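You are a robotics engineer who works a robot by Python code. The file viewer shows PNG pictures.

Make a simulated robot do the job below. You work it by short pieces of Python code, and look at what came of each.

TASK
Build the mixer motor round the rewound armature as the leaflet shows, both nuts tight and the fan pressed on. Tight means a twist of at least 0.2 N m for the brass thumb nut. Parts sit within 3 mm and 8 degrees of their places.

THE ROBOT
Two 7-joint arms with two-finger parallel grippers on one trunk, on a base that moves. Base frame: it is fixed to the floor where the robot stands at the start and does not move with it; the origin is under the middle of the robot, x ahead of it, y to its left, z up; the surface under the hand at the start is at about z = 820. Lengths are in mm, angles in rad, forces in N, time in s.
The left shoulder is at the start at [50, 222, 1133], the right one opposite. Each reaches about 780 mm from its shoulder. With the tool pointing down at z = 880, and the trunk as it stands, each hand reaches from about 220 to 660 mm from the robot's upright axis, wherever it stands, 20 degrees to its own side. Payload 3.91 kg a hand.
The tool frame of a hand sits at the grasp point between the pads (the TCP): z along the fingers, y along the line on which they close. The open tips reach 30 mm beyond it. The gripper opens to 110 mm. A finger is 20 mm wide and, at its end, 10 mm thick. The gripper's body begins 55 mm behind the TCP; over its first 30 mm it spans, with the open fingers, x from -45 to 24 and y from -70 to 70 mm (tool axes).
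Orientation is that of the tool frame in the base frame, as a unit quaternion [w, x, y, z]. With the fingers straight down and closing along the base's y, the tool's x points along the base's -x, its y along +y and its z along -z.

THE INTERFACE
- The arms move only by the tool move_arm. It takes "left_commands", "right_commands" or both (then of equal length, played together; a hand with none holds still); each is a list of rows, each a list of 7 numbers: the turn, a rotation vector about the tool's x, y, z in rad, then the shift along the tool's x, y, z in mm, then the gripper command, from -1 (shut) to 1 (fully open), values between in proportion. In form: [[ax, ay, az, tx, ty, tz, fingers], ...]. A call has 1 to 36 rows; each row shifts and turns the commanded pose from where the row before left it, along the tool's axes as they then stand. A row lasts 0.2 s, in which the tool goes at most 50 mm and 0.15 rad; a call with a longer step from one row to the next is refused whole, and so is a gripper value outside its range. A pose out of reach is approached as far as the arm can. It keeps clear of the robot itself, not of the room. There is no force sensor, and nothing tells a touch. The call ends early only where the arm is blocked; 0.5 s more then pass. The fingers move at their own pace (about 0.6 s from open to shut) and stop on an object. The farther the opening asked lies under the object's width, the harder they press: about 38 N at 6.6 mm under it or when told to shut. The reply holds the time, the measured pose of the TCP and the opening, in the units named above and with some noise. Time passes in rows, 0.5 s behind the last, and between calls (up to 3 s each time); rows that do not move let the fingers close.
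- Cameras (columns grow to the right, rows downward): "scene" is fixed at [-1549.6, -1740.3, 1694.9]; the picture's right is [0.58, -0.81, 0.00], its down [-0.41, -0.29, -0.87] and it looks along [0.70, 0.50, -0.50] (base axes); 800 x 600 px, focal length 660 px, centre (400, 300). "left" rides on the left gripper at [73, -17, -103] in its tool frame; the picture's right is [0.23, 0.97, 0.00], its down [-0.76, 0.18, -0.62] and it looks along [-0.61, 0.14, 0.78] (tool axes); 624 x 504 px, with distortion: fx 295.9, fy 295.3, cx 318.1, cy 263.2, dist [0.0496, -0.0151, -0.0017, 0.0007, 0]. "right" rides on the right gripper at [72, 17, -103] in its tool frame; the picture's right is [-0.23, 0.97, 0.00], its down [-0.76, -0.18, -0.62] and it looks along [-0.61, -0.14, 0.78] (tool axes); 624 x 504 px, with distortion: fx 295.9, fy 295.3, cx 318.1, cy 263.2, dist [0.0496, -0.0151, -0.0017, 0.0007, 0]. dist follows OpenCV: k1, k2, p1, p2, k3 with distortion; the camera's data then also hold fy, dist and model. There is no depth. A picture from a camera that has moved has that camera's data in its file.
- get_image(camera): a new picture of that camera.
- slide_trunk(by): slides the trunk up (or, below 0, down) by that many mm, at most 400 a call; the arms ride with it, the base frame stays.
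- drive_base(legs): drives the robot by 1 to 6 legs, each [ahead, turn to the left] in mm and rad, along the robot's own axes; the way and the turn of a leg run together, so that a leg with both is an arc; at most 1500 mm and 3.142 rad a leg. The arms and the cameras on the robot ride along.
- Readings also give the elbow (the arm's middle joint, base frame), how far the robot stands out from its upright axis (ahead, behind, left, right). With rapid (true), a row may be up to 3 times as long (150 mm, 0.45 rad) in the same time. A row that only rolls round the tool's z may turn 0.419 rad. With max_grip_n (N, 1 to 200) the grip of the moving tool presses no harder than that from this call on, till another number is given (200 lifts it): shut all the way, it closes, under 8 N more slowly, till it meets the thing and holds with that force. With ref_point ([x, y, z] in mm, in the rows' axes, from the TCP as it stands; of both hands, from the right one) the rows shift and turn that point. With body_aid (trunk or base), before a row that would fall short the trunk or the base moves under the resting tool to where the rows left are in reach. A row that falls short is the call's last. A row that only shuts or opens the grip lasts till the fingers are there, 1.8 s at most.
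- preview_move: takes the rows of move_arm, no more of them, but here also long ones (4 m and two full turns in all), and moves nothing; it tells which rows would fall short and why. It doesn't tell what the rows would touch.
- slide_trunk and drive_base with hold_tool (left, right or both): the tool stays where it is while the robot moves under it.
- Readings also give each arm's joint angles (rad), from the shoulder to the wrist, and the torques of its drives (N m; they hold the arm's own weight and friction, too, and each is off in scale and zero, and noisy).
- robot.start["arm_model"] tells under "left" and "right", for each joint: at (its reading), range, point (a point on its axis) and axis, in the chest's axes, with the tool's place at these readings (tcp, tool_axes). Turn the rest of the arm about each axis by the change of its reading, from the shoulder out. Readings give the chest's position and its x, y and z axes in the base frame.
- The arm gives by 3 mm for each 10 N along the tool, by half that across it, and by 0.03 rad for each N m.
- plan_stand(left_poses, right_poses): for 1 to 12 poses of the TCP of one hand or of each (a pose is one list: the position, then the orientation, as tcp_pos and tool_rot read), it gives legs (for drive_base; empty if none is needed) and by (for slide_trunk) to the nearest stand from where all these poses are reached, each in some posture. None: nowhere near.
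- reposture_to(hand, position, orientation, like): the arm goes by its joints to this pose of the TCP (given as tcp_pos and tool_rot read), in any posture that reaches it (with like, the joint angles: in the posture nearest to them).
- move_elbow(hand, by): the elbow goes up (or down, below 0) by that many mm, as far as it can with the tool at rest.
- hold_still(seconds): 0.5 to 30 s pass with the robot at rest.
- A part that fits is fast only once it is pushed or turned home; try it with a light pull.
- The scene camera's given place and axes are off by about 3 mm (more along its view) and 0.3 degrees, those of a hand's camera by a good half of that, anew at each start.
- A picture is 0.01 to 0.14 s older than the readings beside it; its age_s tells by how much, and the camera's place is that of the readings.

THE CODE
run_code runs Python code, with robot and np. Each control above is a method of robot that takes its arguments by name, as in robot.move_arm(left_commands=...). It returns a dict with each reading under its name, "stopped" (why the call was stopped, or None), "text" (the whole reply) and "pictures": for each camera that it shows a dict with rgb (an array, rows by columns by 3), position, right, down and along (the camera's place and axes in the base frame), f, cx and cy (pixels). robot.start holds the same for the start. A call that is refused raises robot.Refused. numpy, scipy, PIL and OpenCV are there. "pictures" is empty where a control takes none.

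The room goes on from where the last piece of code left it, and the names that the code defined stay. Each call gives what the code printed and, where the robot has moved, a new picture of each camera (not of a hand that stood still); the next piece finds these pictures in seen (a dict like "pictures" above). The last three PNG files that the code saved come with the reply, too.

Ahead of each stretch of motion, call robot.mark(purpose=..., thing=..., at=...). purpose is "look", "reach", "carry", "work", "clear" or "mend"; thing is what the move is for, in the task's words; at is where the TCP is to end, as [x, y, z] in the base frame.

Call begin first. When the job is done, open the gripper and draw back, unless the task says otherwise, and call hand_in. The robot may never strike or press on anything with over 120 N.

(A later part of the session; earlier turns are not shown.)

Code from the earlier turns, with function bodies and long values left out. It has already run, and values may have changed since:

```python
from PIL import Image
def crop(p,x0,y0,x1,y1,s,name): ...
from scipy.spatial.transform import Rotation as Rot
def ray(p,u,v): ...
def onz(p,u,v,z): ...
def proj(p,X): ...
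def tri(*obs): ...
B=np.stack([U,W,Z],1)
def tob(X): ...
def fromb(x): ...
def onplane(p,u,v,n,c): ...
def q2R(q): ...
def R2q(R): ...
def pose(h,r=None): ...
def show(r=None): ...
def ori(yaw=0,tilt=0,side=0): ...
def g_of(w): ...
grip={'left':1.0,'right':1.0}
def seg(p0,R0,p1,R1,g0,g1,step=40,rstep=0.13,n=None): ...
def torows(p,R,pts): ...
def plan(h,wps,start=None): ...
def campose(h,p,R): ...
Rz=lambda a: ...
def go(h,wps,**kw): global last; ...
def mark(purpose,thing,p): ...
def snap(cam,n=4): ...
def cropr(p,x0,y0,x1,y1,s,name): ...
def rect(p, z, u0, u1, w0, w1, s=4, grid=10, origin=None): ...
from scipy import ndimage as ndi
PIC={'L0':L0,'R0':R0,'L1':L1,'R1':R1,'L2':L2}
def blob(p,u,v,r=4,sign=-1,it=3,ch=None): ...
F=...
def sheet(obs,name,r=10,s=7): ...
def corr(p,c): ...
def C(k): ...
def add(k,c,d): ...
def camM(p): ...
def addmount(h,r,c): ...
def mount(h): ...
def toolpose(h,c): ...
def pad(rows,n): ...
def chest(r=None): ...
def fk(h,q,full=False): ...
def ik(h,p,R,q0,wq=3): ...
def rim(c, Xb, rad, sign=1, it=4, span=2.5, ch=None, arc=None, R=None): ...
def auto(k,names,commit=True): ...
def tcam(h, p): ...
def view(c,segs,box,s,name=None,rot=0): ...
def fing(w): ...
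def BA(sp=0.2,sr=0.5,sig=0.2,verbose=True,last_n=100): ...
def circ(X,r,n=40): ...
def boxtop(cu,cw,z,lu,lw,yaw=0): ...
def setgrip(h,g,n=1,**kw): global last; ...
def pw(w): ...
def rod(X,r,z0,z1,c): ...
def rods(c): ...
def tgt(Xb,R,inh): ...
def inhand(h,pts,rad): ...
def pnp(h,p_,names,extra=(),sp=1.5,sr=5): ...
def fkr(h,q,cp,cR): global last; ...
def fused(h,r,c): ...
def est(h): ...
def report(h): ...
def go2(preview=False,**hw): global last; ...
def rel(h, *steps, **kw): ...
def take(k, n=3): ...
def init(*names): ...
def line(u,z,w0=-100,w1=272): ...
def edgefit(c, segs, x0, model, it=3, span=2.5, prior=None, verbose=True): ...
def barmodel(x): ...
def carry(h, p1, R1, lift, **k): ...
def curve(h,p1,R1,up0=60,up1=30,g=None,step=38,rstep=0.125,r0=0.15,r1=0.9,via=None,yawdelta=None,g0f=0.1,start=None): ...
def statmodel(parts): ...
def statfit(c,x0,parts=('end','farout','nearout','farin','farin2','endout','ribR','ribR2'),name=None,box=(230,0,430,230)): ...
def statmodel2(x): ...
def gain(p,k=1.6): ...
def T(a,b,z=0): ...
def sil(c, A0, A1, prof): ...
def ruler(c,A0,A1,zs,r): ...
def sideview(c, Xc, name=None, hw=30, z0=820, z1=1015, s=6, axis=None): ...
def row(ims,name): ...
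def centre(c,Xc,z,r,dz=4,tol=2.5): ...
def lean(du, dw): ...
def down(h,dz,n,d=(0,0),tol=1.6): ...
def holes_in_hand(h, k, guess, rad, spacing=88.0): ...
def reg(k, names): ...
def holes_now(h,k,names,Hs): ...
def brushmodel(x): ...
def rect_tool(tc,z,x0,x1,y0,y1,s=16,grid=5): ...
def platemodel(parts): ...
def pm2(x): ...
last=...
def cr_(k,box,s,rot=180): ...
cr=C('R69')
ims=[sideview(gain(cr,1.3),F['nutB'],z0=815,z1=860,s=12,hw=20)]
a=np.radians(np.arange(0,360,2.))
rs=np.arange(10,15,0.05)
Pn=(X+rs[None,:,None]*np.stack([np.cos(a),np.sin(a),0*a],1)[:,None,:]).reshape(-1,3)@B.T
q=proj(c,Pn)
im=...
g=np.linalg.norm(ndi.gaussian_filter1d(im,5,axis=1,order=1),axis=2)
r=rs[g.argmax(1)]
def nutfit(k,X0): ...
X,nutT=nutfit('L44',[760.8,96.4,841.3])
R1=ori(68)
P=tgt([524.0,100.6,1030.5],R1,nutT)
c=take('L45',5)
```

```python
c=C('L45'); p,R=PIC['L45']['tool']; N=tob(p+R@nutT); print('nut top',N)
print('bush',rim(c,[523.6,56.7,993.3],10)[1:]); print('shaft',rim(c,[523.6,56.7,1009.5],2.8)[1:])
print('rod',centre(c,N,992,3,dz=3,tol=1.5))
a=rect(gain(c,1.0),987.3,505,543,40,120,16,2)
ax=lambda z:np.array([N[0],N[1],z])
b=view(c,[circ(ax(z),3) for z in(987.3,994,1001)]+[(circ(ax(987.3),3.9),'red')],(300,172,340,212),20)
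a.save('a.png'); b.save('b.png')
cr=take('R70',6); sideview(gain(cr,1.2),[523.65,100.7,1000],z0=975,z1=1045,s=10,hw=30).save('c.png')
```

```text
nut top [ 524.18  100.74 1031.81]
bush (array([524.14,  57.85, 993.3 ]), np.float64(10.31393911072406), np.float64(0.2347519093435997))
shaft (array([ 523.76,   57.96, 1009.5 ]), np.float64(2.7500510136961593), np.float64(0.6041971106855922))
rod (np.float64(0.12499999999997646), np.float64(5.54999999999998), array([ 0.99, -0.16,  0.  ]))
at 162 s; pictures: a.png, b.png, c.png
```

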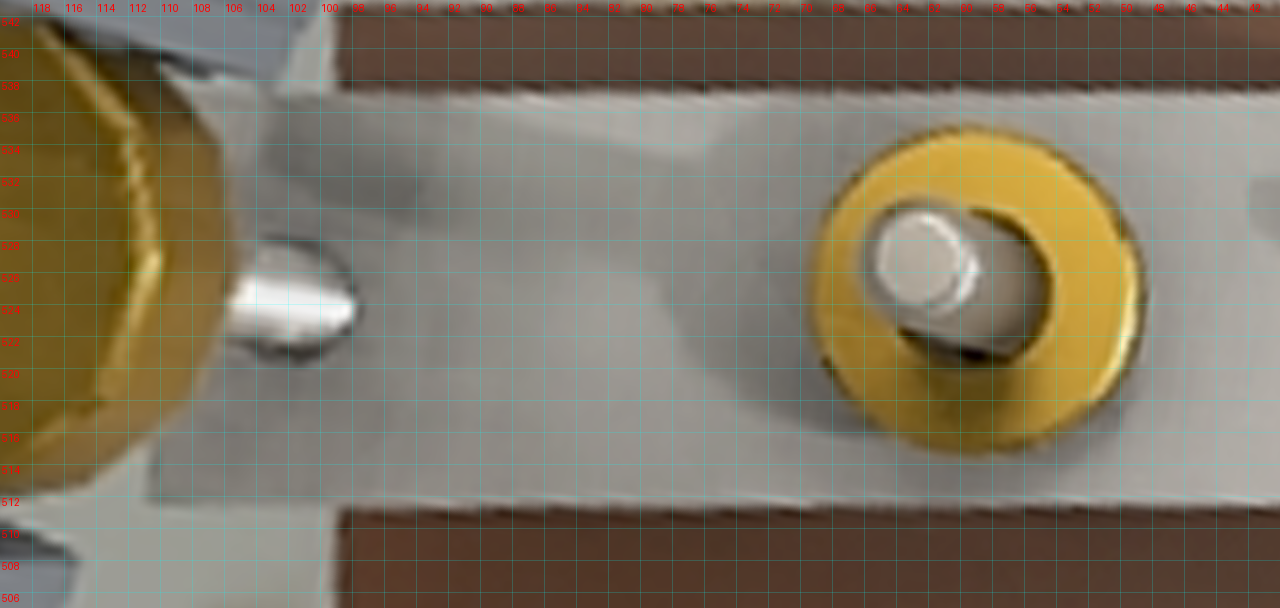

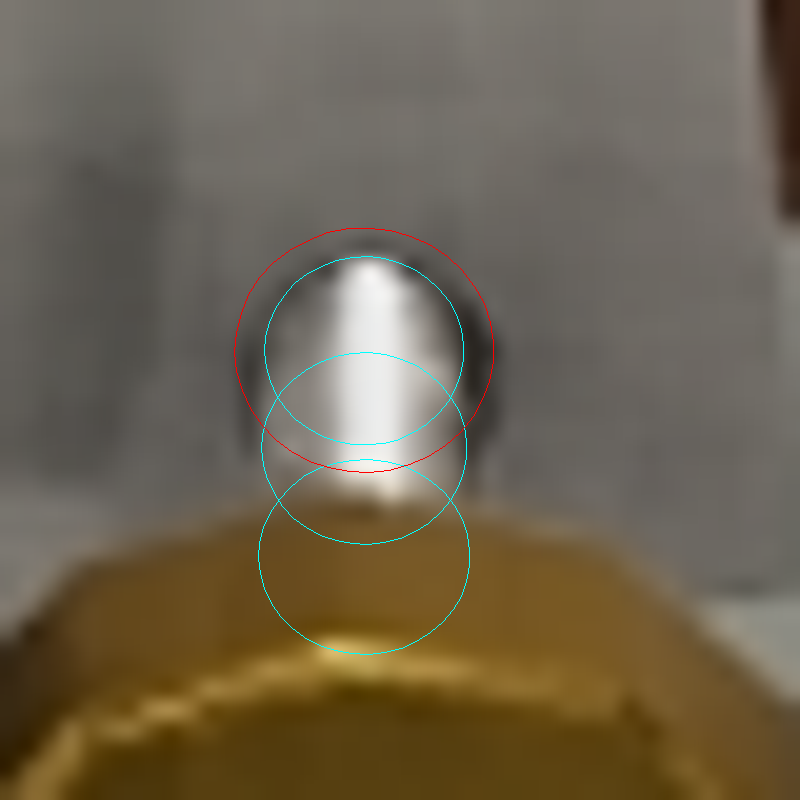

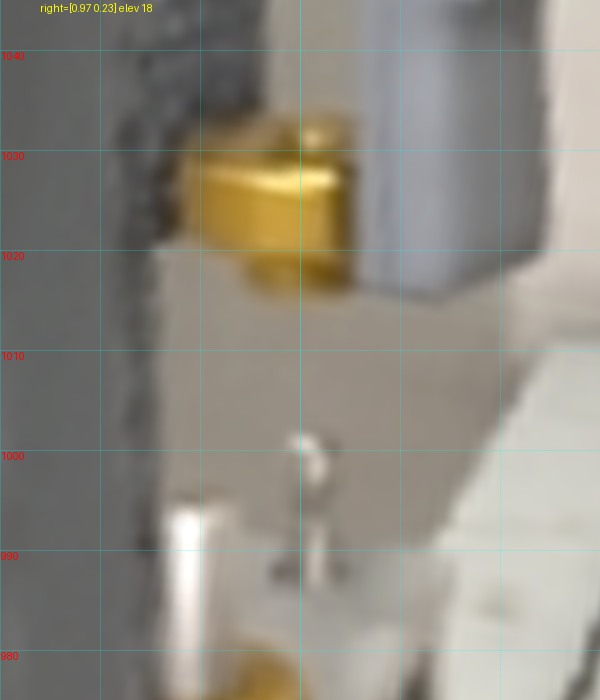

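```python
rel('left',((0.1,0.8,-13),3),((0,0,-6),3))
c=take('L46',4); p,R=c['tool']; print('nut top',tob(p+R@nutT))
cr=take('R71',6); sideview(gain(cr,1.2),[523.65,100.7,1000],z0=975,z1=1045,s=10,hw=30).save('c.png')
```

```text
left at [ 524.65  100.87 1030.95] fk [ 524.98  100.93 1031.46] yaw 68.03 lean [ 0.07 -0.15] width 23.8 tq [ 8.65 -0.05  4.81 -4.09 -0.21 -0.01  0.12] chz 1133.8 stop None
   n 6 err [ 0.2  -0.59 -0.6 ] rot [-0.01 -0.05  0.38] q [ 2.32  0.44 -2.    2.13  2.14 -1.2   2.62]
nut top [ 524.49  100.94 1012.21]
at 164 s; pictures: scene, left, c.png
```

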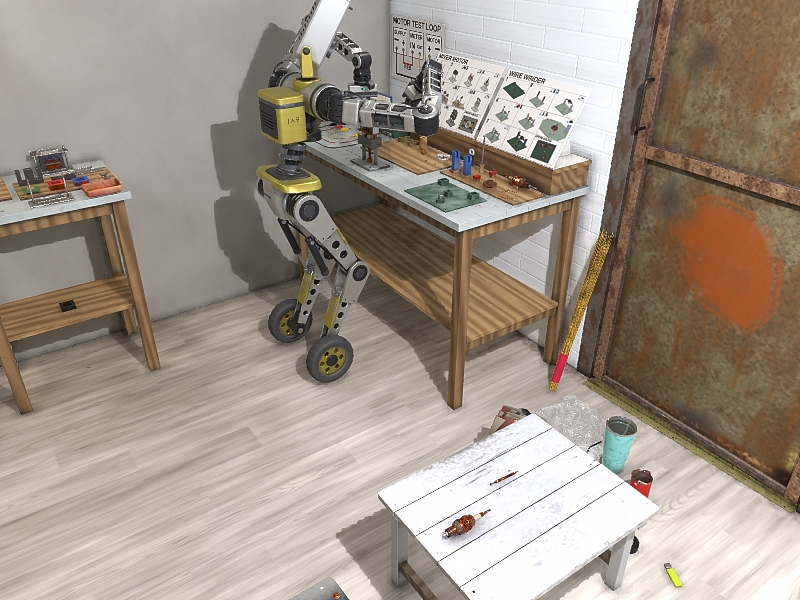

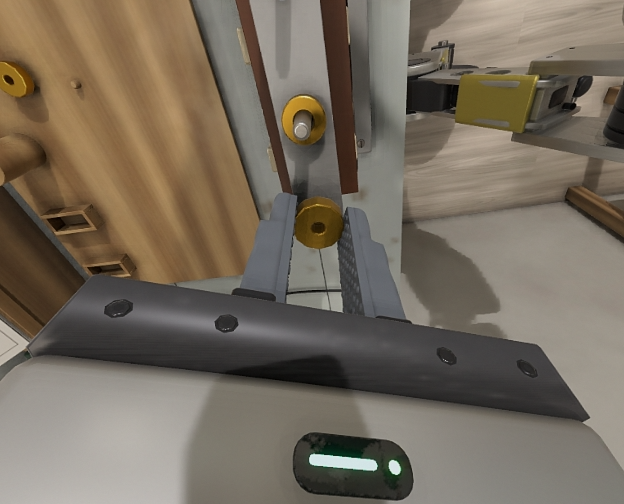

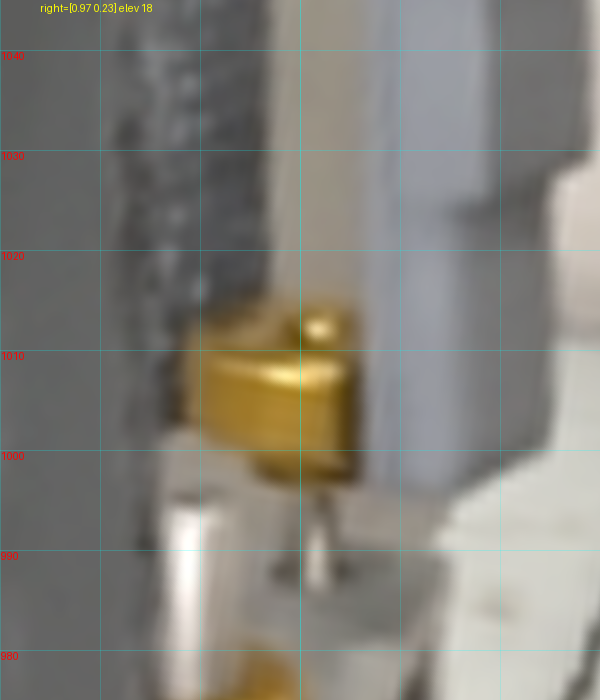

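```python
ok=down('left',4,2,d=(0,0.3),tol=1.2); print(ok)
if ok: ok=down('left',3.5,2,tol=1.2); print(ok)
c=take('L47',4); p,R=c['tool']; print('nut top',tob(p+R@nutT))
cr=take('R72',6); sideview(gain(cr,1.2),[523.65,100.7,1000],z0=975,z1=1045,s=10,hw=30).save('c.png')
```

```text
left at [ 524.92  100.93 1028.46] fk [ 524.79  100.85 1028.35] yaw 67.98 lean [ 0.03 -0.14] width 23.8 tq [ 8.91 -0.03  4.8  -3.75 -0.21  0.04  0.08] chz 1133.8 stop None
   n 2 err [ 0.28 -0.24  1.51] rot [ 0.    0.04 -0.05] q [ 2.31  0.44 -2.01  2.13  2.13 -1.19  2.62]
False
nut top [ 524.75  101.   1009.73]
at 164 s; pictures: scene, c.png
```

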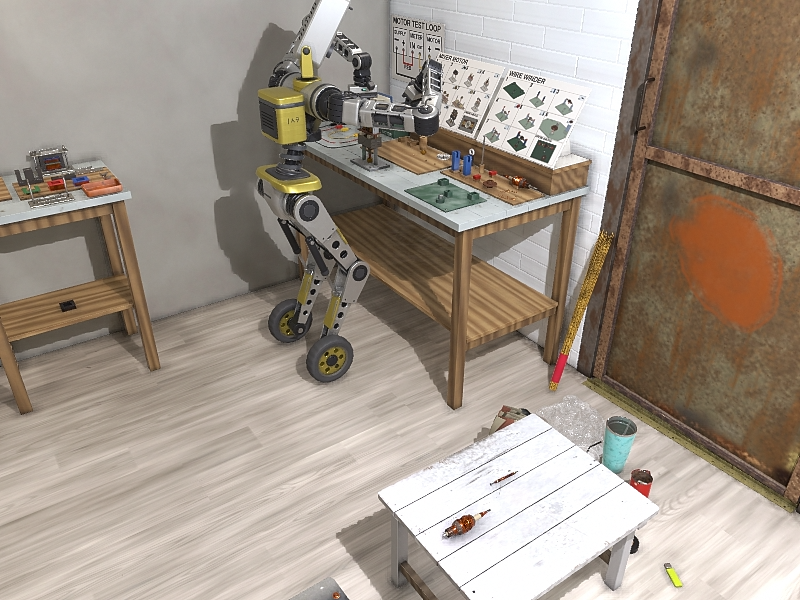

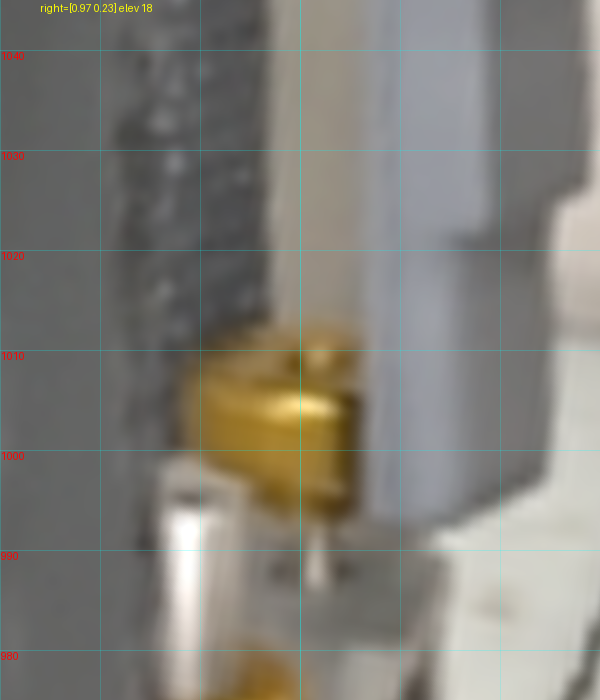

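```python
ok=down('left',3.5,2,tol=1.2); print(ok)
c=take('L48',4); p,R=c['tool']; print('nut top',tob(p+R@nutT))
cr=take('R73',6); sideview(gain(cr,1.2),[523.65,100.7,1000],z0=975,z1=1045,s=10,hw=30).save('c.png')
```

```text
left at [ 524.04  101.09 1025.2 ] fk [ 524.64  100.85 1025.31] yaw 67.81 lean [ 0.02 -0.24] width 23.4 tq [ 9.45  1.49  3.7  -3.59 -0.32 -0.31  0.24] chz 1133.8 stop None
   n 2 err [-0.88  0.17  0.23] rot [-0.1   0.01 -0.17] q [ 2.31  0.44 -2.01  2.14  2.12 -1.18  2.62]
True
nut top [ 523.87  101.13 1006.45]
at 165 s; pictures: scene, left, c.png
```

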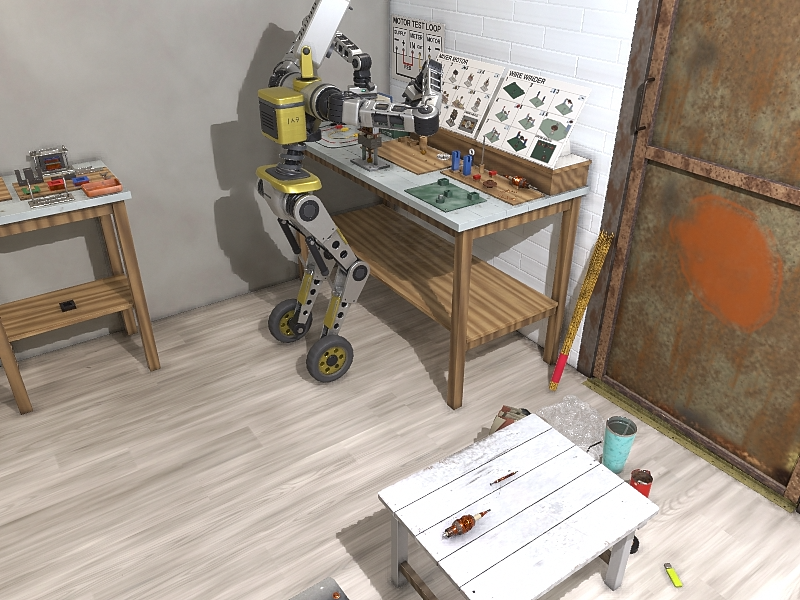

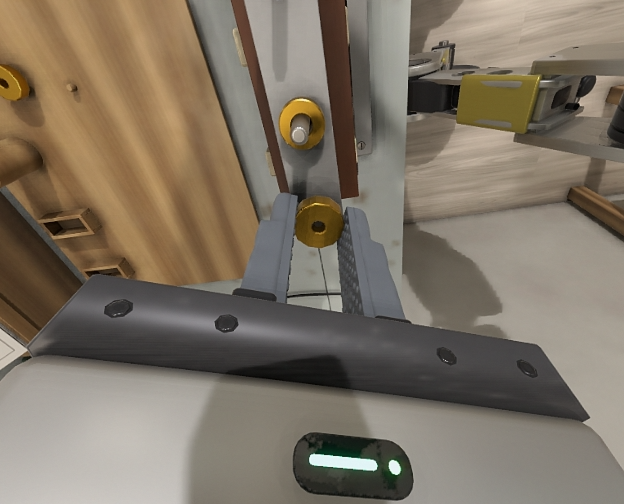

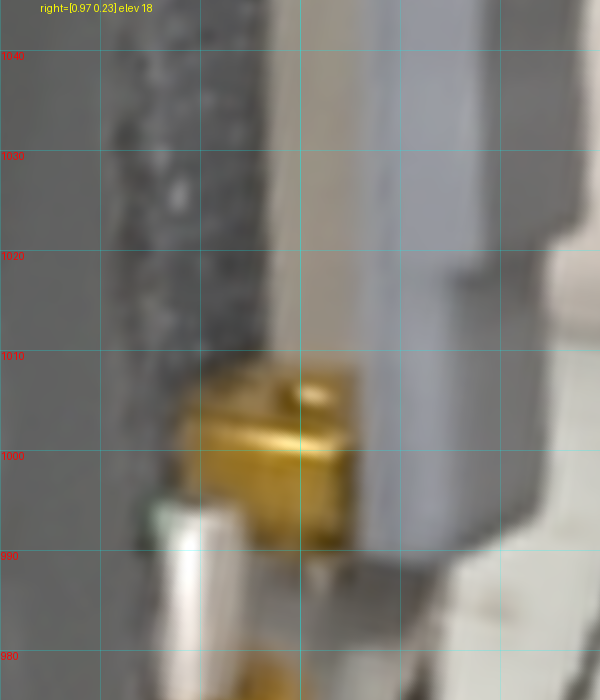

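```python
print(robot.preview_move(left_commands=[[0,0,0.41,0,0,0.2,-1]]*13)['text'][:300])
row([view(gain(C(k),1.4),[],(280,185,360,260),8) for k in('L46','L47','L48')],'a.png')
```

```text
every row is in reach
at 165 s; pictures: scene, a.png
```

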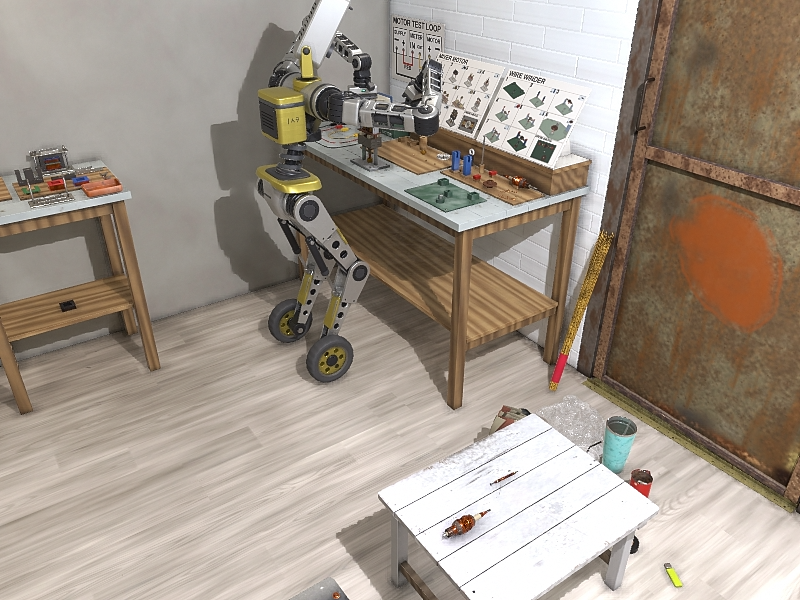

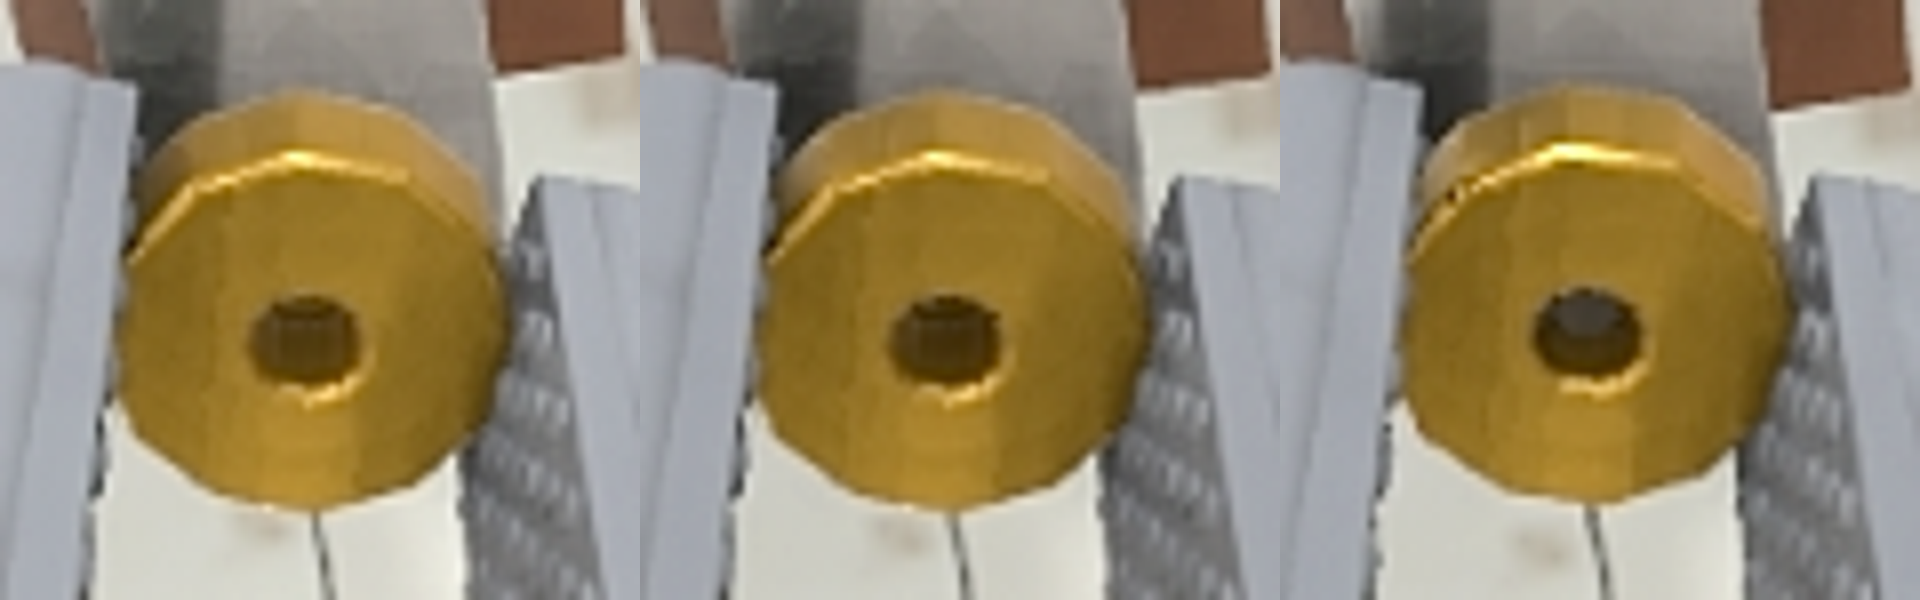

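```python
def wrench(h,tq0):
    q=np.array(last[h+'_joint angles']); p,Rt,pts,axs=fk(h,q,True); p=p+Rt@np.array([0,0,24.])
    J=np.array([np.r_[np.cross(a,(p-x)/1000),a] for a,x in zip(axs,pts)]); sig=np.array([.3,.35,.2,.2,.05,.06,.04])
    d=np.array(last[h+'_joint torques'])-tq0
    A=np.vstack([J/sig[:,None],np.diag([1/30]*3+[1/0.3]*3)]); s=np.linalg.lstsq(A,np.r_[d/sig,np.zeros(6)],rcond=None)[0]
    print('   hand exerts F',tob(s[:3]).round(1),'M',tob(s[3:]).round(2)); return tob(s[:3]),tob(s[3:])
def roll(h,ang,n,dz=0,d=(0,0),g=-1,**kw):
    # ang>0: clockwise seen from above; dz>0: down; d: bench shift spread over the rows
    global last
    p,R=est(h); rows=[]
    for i in range(n):
        t=R.T@fromb([d[0]/n,d[1]/n,-dz/n]); rows.append([0,0,ang/n,*[float(v) for v in t],g]); R=R@Rot.from_rotvec([0,0,ang/n]).as_matrix()
    last=robot.move_arm(**{h+'_commands':rows},**kw); grip[h]=g; report(h); print('   q',np.array(last[h+'_joint angles']))
TQL=np.array([8.68,0.07,4.76,-4.03,-0.22,0.01,0.09])
wrench('left',TQL)
mark('work','thumb nut',[523.8,100.9,1020])
roll('left',2.46,6,dz=0.8,d=(-0.5,0),max_grip_n=24)
wrench('left',TQL)
c=take('L49',4); p,R=c['tool']; print('nut top',tob(p+R@nutT))
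cr=take('R74',6); row([sideview(gain(C(k),1.2),[523.65,100.7,1000],z0=975,z1=1045,s=10,hw=30) for k in('R73','R74')],'c.png')
row([view(gain(C(k),1.4),[],(280,185,360,260),8) for k in('L48','L49')],'a.png')
```

```text
hand exerts F [-0.6  5.  -0.2] M [-0.68 -0.26  0.15]
left at [ 524.44  100.11 1025.05] fk [ 524.24  100.03 1024.75] yaw -73.26 lean [ 0.15 -0.55] width 23.4 tq [ 9.31  0.38  4.01 -2.54 -0.25 -1.01  0.05] chz 1133.8 stop None
   q [ 2.    0.52 -1.7   2.14  1.93 -1.44  0.29]
   hand exerts F [-3.3  4.7 -0.2] M [ 0.03 -0.71 -0.04]
nut top [ 524.7    99.95 1006.31]
at 167 s; pictures: scene, left, c.png, a.png
```

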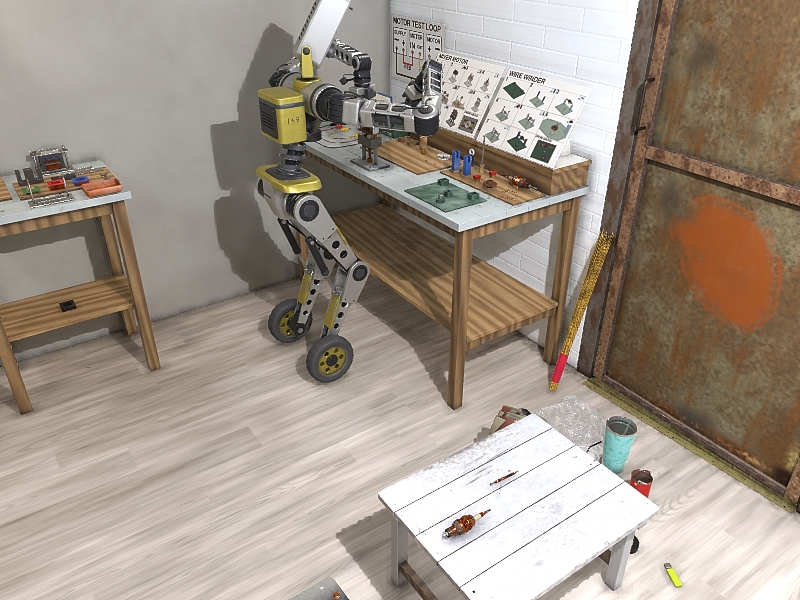

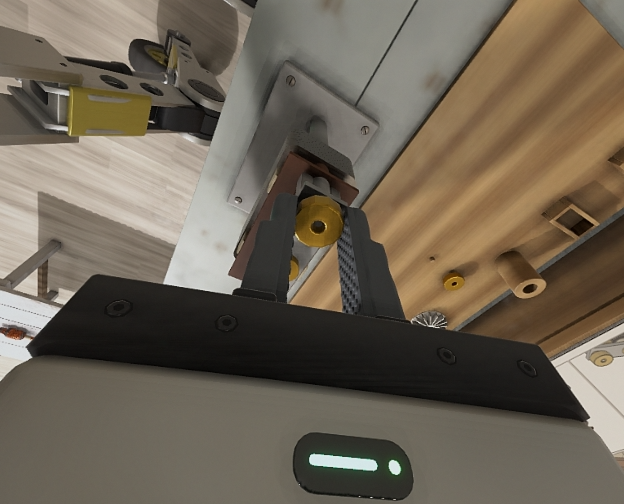

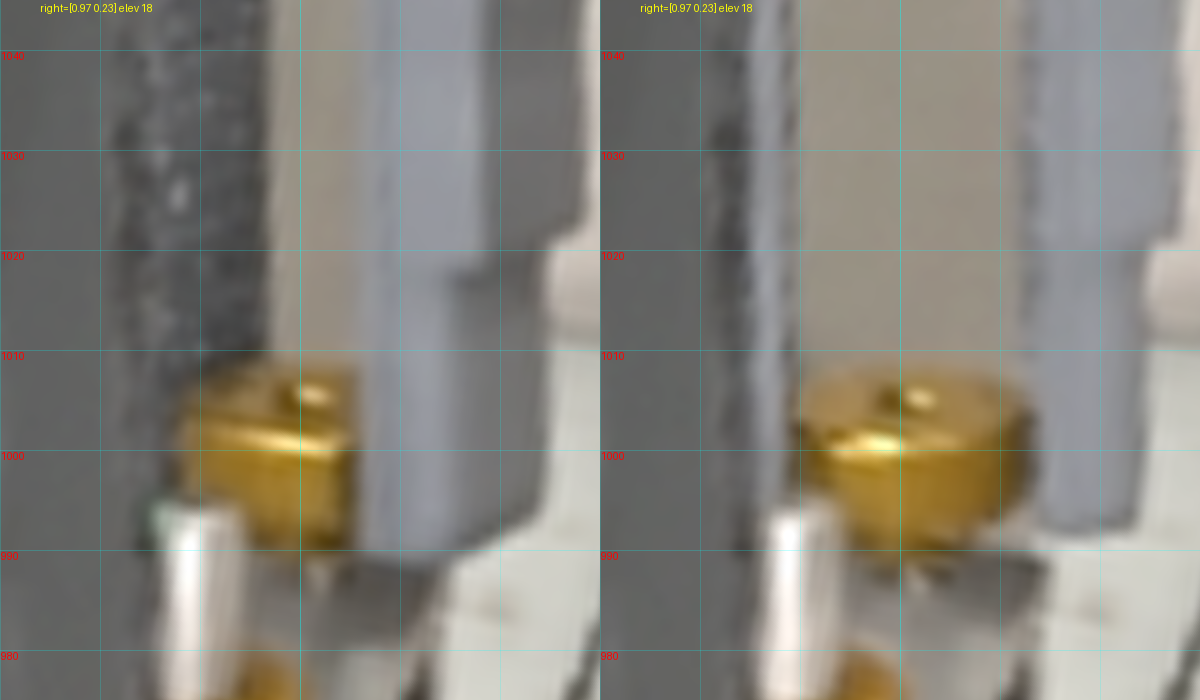

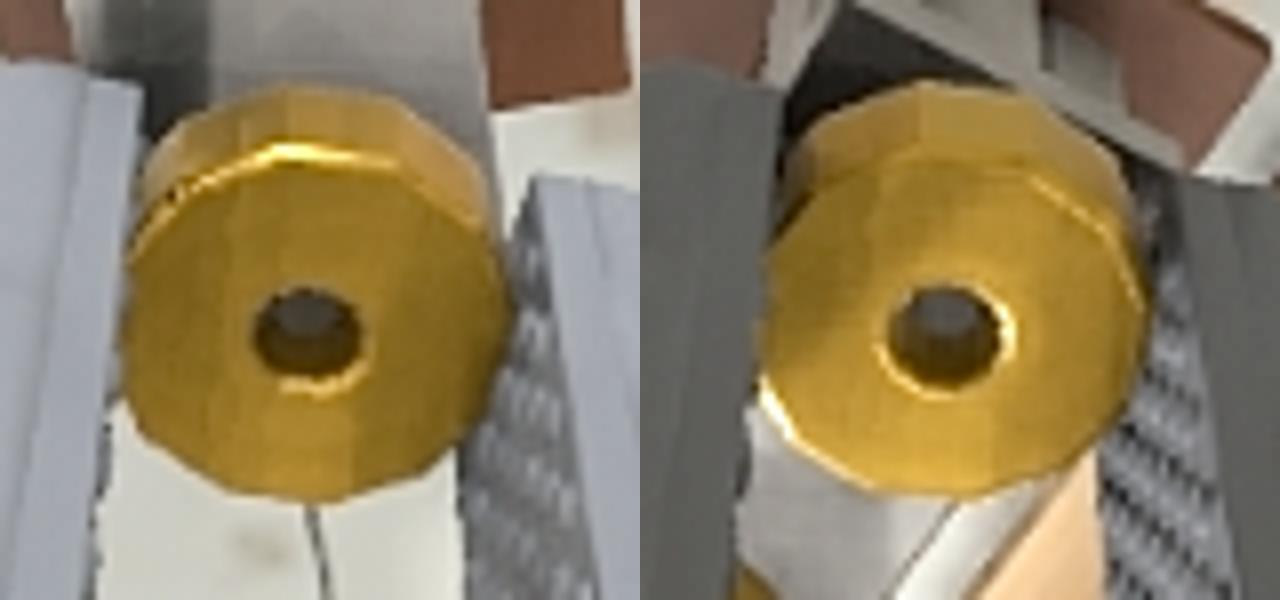

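```python
print([l for l in last['text'].split('\n') if 'allow' in l])
roll('left',2.88,7,dz=0.5)
print([l for l in last['text'].split('\n') if 'allow' in l])
c=take('L50',4); p,R=c['tool']; print('nut top',tob(p+R@nutT))
cr=take('R75',6); row([sideview(gain(C(k),1.2),[523.65,100.7,1000],z0=975,z1=1025,s=14,hw=20) for k in('R73','R74','R75')],'c.png')
row([view(gain(C(k),1.4),[],(280,185,360,260),8) for k in('L48','L49','L50')],'a.png')
```

```text
["left joints allow a turn about the tool's z of: [3.316, -3.491]"]
left at [ 524.12  101.84 1024.75] fk [ 523.85  101.67 1025.49] yaw 121.48 lean [-0.05 -0.12] width 23.4 tq [ 9.99  0.78  4.72 -2.34 -0.66 -0.69  0.08] chz 1135.6 stop None
   q [ 1.75  0.52 -1.45  2.14  1.81 -1.66 -2.52]
["left joints allow a turn about the tool's z of: [0.524, -6.283]"]
nut top [ 523.89  101.73 1006.01]
at 169 s; pictures: scene, left, c.png, a.png
```

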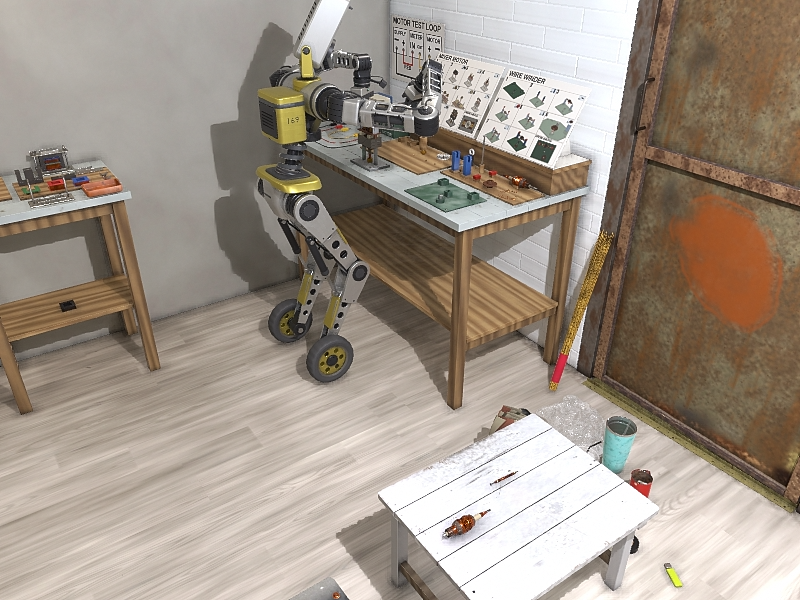

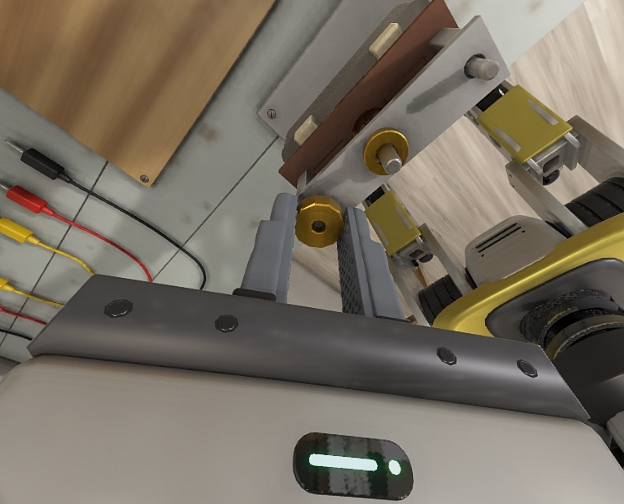

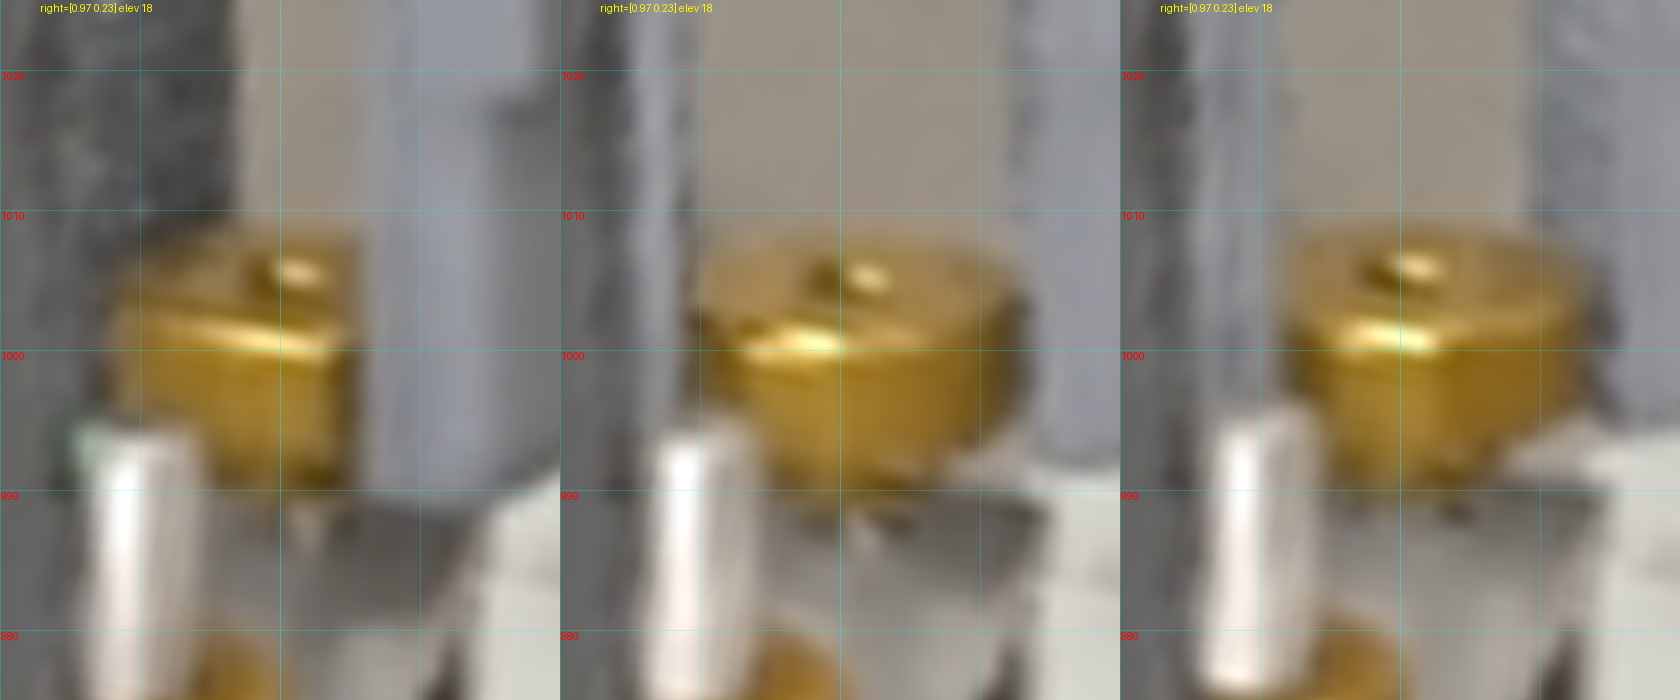

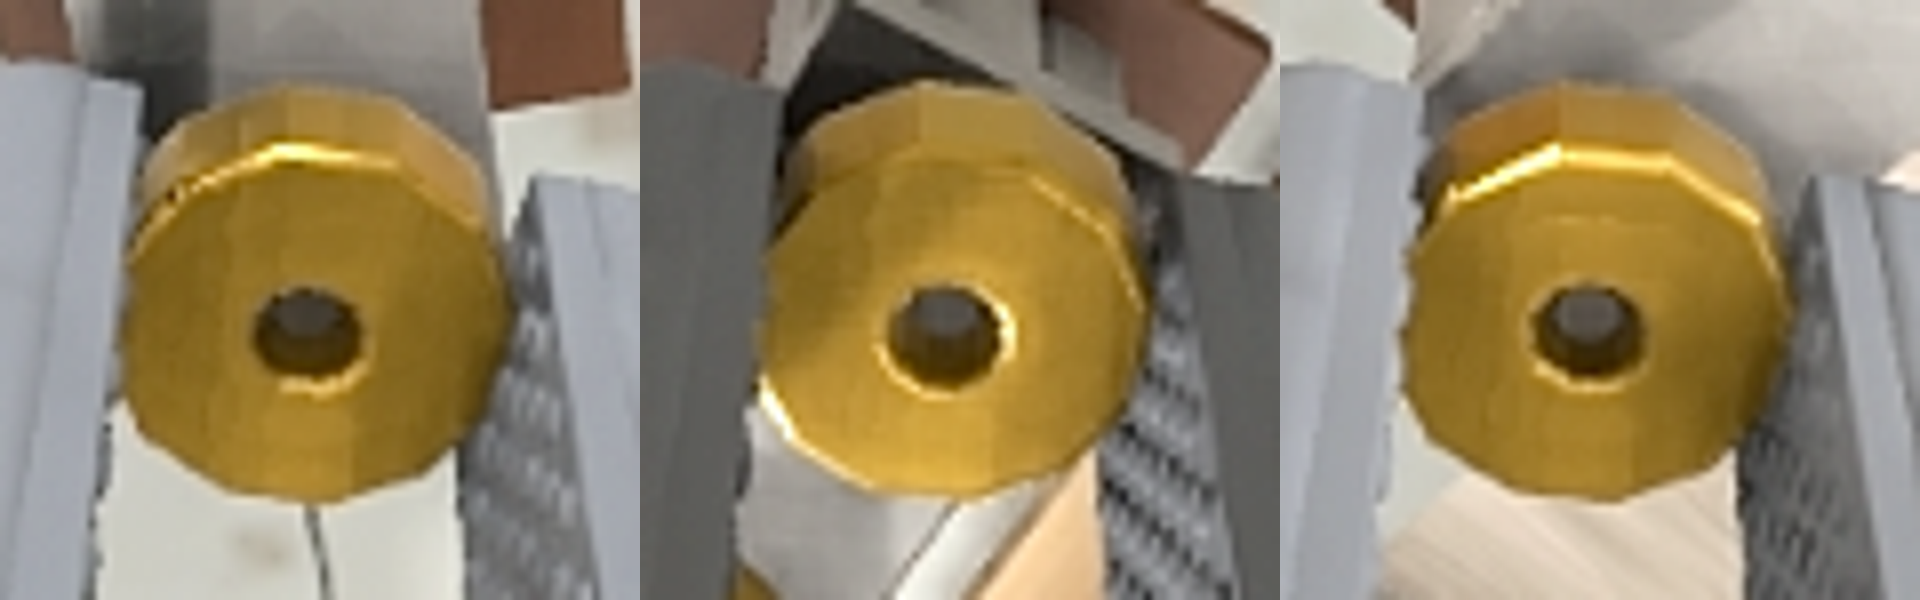

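```python
def rewind(h,ang=5.76,n=14,d=(0,0),dz=0,w=34):
    global last
    p,R=est(h); g=g_of(w); rows=[[0,0,0,0,0,0,g]]
    for i in range(n):
        t=R.T@fromb([d[0]/n,d[1]/n,-dz/n]); rows.append([0,0,-ang/n,*[float(v) for v in t],g]); R=R@Rot.from_rotvec([0,0,-ang/n]).as_matrix()
    t=robot.preview_move(**{h+'_commands':rows})['text']
    if 'every row' not in t: print(t); return False
    last=robot.move_arm(**{h+'_commands':rows}); grip[h]=g; report(h); print('   q',np.array(last[h+'_joint angles'])); return True
rewind('left')
c=take('L51',4); X,t=nutfit('L51',[524.2,101.2,1005.6])
view(gain(c,1.4),[],(270,175,370,270),8,'a.png')
```

```text
left at [ 524.72  101.54 1022.9 ] fk [ 525.02  101.65 1023.18] yaw 92.34 lean [-0.06 -0.01] width 34.1 tq [ 9.31  0.31  4.16 -4.16 -0.09  0.05  0.12] chz 1132.7 stop None
   q [ 2.37  0.41 -2.08  2.14  2.17 -1.13  3.01]
hole [ 524.81  100.19 1005.6 ] dia 6.7 0.21 tool [ 1.35 -0.06 17.31]
at 172 s; pictures: scene, left, a.png
```

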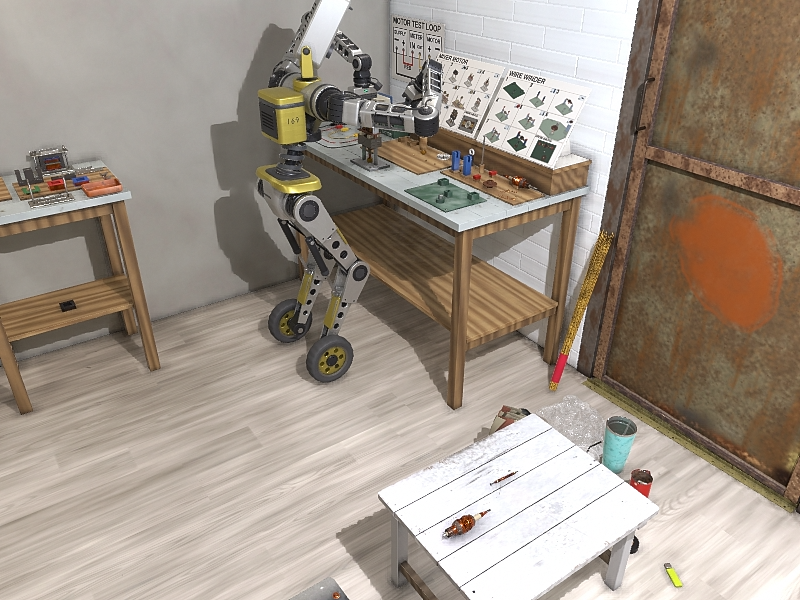

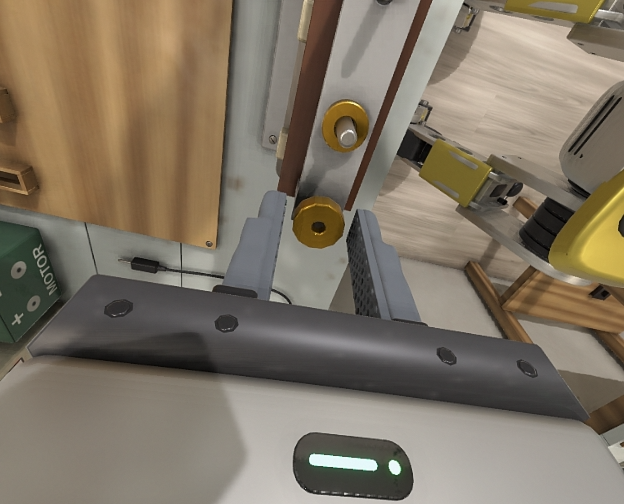

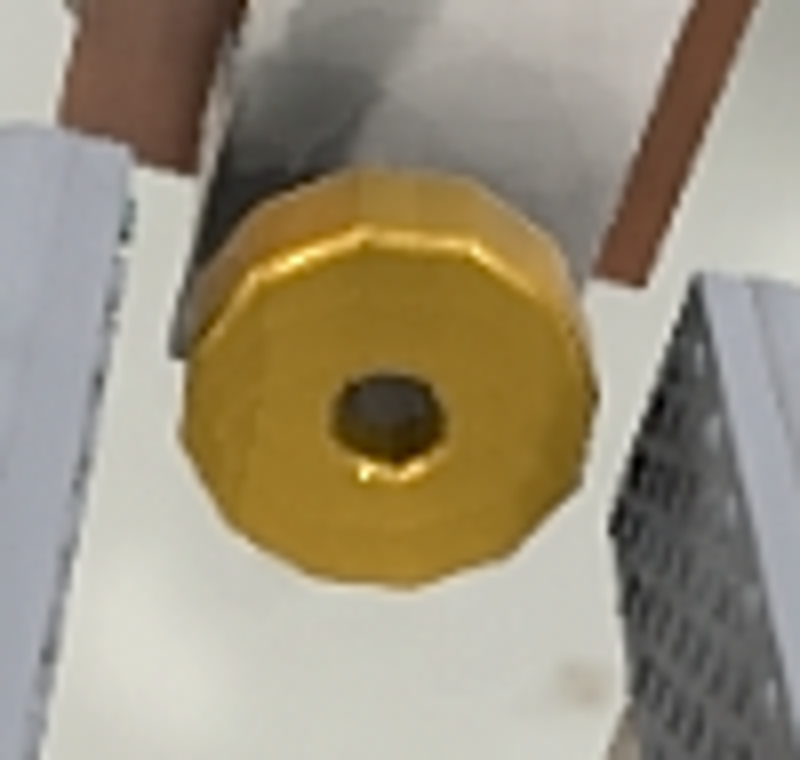

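```python
def stroke(h,ang,n,dz,t0=(0,0,0),fmax=24):
    global last
    rows=[[0,0,0,*[float(v) for v in t0],g_of(28)],[0,0,0,0,0,0,-1]]+[[0,0,ang/n,0,0,dz/n,-1]]*n
    t=robot.preview_move(**{h+'_commands':rows})['text']
    if 'every row' not in t: print(t); return False
    last=robot.move_arm(**{h+'_commands':rows},max_grip_n=fmax); grip[h]=-1; report(h); print('   q',np.array(last[h+'_joint angles'])); return True
stroke('left',5.76,14,0.9,t0=(0.7,0,0))
c=take('L52',4); p,R=c['tool']
cr=take('R76',6); row([sideview(gain(C(k),1.2),[523.65,100.7,1000],z0=975,z1=1025,s=14,hw=20) for k in('R75','R76')],'c.png')
row([view(gain(C(k),1.4),[],(280,185,360,260),8) for k in('L50','L52')],'a.png')
```

```text
left at [ 523.55  100.95 1022.02] fk [ 523.37  101.   1022.  ] yaw 121.83 lean [-0.12  0.18] width 24.6 tq [10.06  0.02  5.16 -3.16 -0.75  0.18  0.1 ] chz 1129.3 stop None
   q [ 1.76  0.52 -1.46  2.13  1.83 -1.66 -2.52]
at 176 s; pictures: scene, left, c.png, a.png
```

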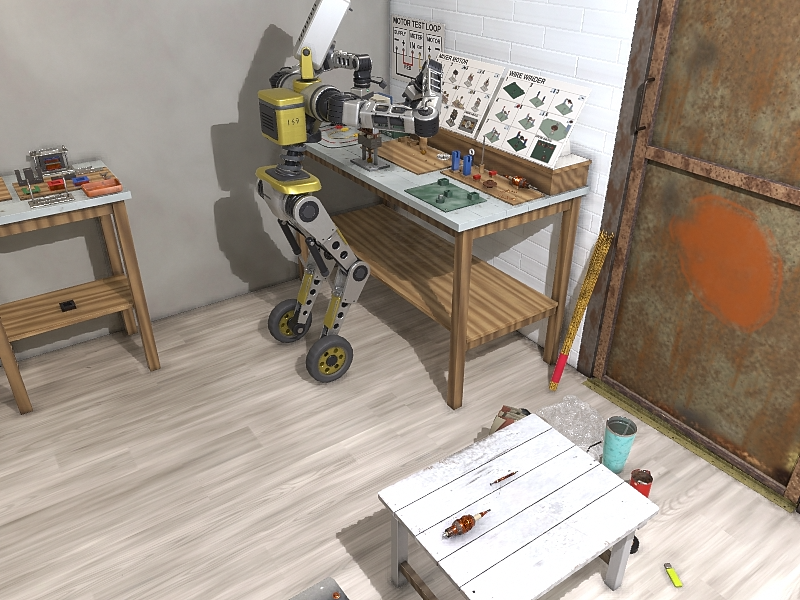

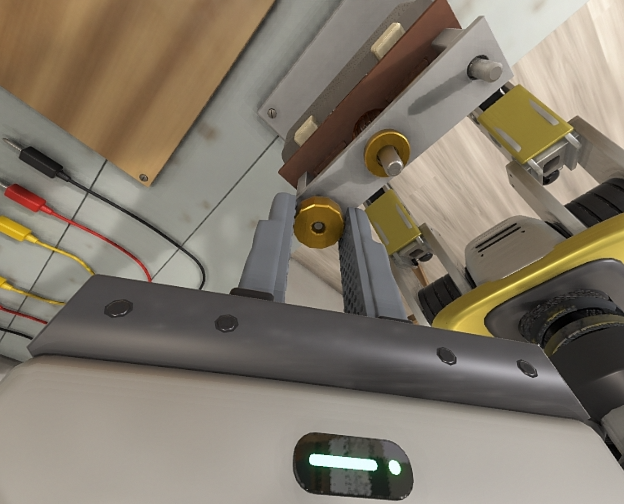

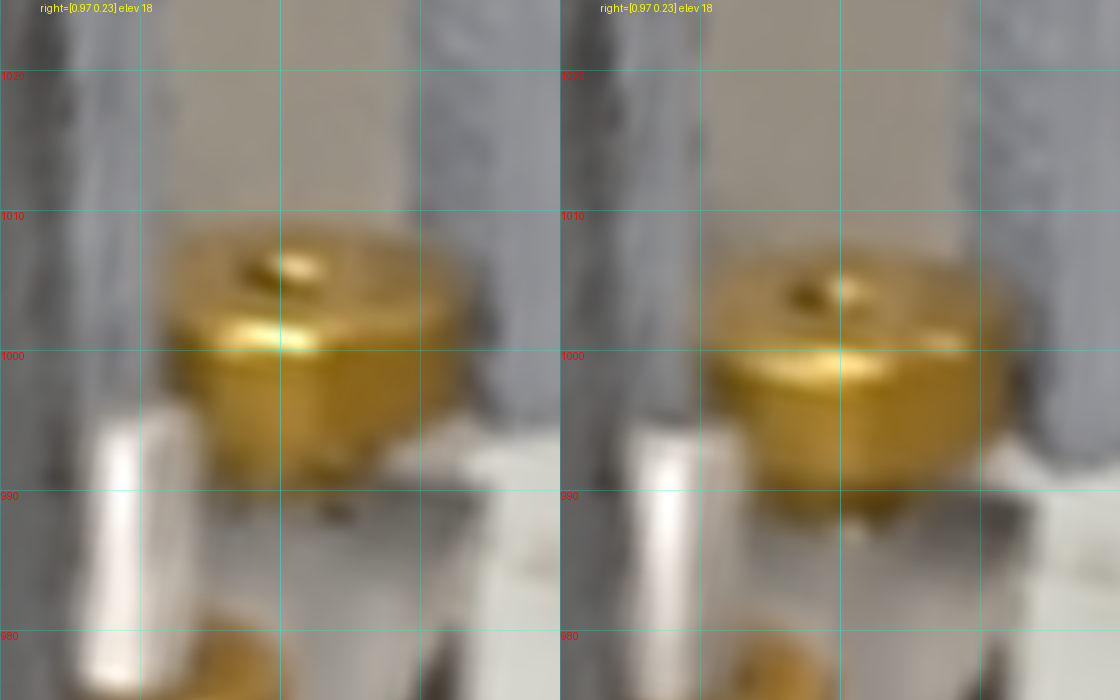

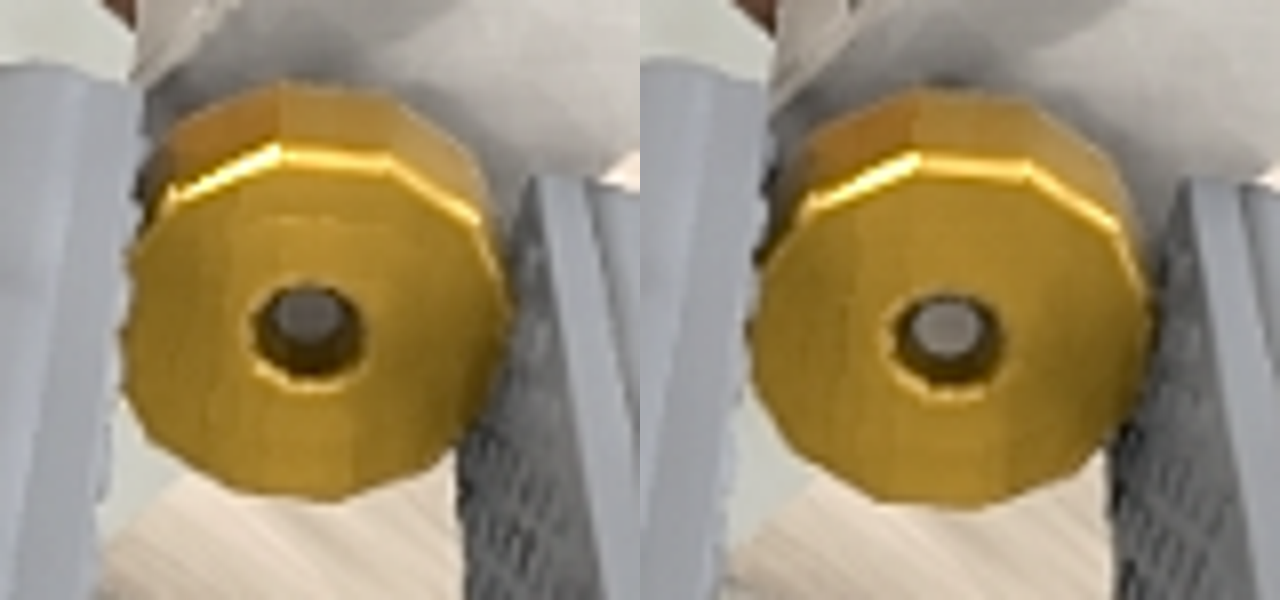

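```python
def nutdepth(k,zt,Xg=None,show=None):
    c=C(k); p,R=PIC[k]['tool']; N=tob(p+R@np.array([0.5,0,tob(p)[2]-zt])); N[2]=zt
    _,Xo,ro,eo=rim(c,N,12.3,arc=None)
    _,X,r,e=rim(c,Xo,3.4)
    cam=tob(c['position']); s=(X-cam)[:2]/(cam[2]-zt)
    _,X2,r2,e2=rim(c,X-np.r_[s*2,0],2.2,sign=-1)
    d=-(X2-Xo)[:2]@s/(s@s)
    print(k,'outer',Xo,round(ro,2),'hole',X,round(r,2),'tip',X2,round(r2,2),round(e2,2),'depth by outer',round(d,2),'by hole',round(-(X2-X)[:2]@s/(s@s),2))
    return rect(gain(c,1.5),zt,Xo[0]-15,Xo[0]+15,Xo[1]-15,Xo[1]+15,24,2)
row([nutdepth('L50',1005.5),nutdepth('L52',1004.5)],'a.png')
```

```text
L50 outer [ 523.65  101.37 1005.5 ] 12.0 hole [ 524.31  101.09 1005.5 ] 3.42 tip [ 525.23  100.26 1005.5 ] 1.8 0.11 depth by outer 3.12 by hole 2.03
L52 outer [ 523.72  100.46 1004.5 ] 11.92 hole [ 524.1   100.04 1004.5 ] 3.38 tip [ 524.79   99.44 1004.5 ] 1.86 0.1 depth by outer 2.39 by hole 1.47
at 176 s; pictures: a.png
```

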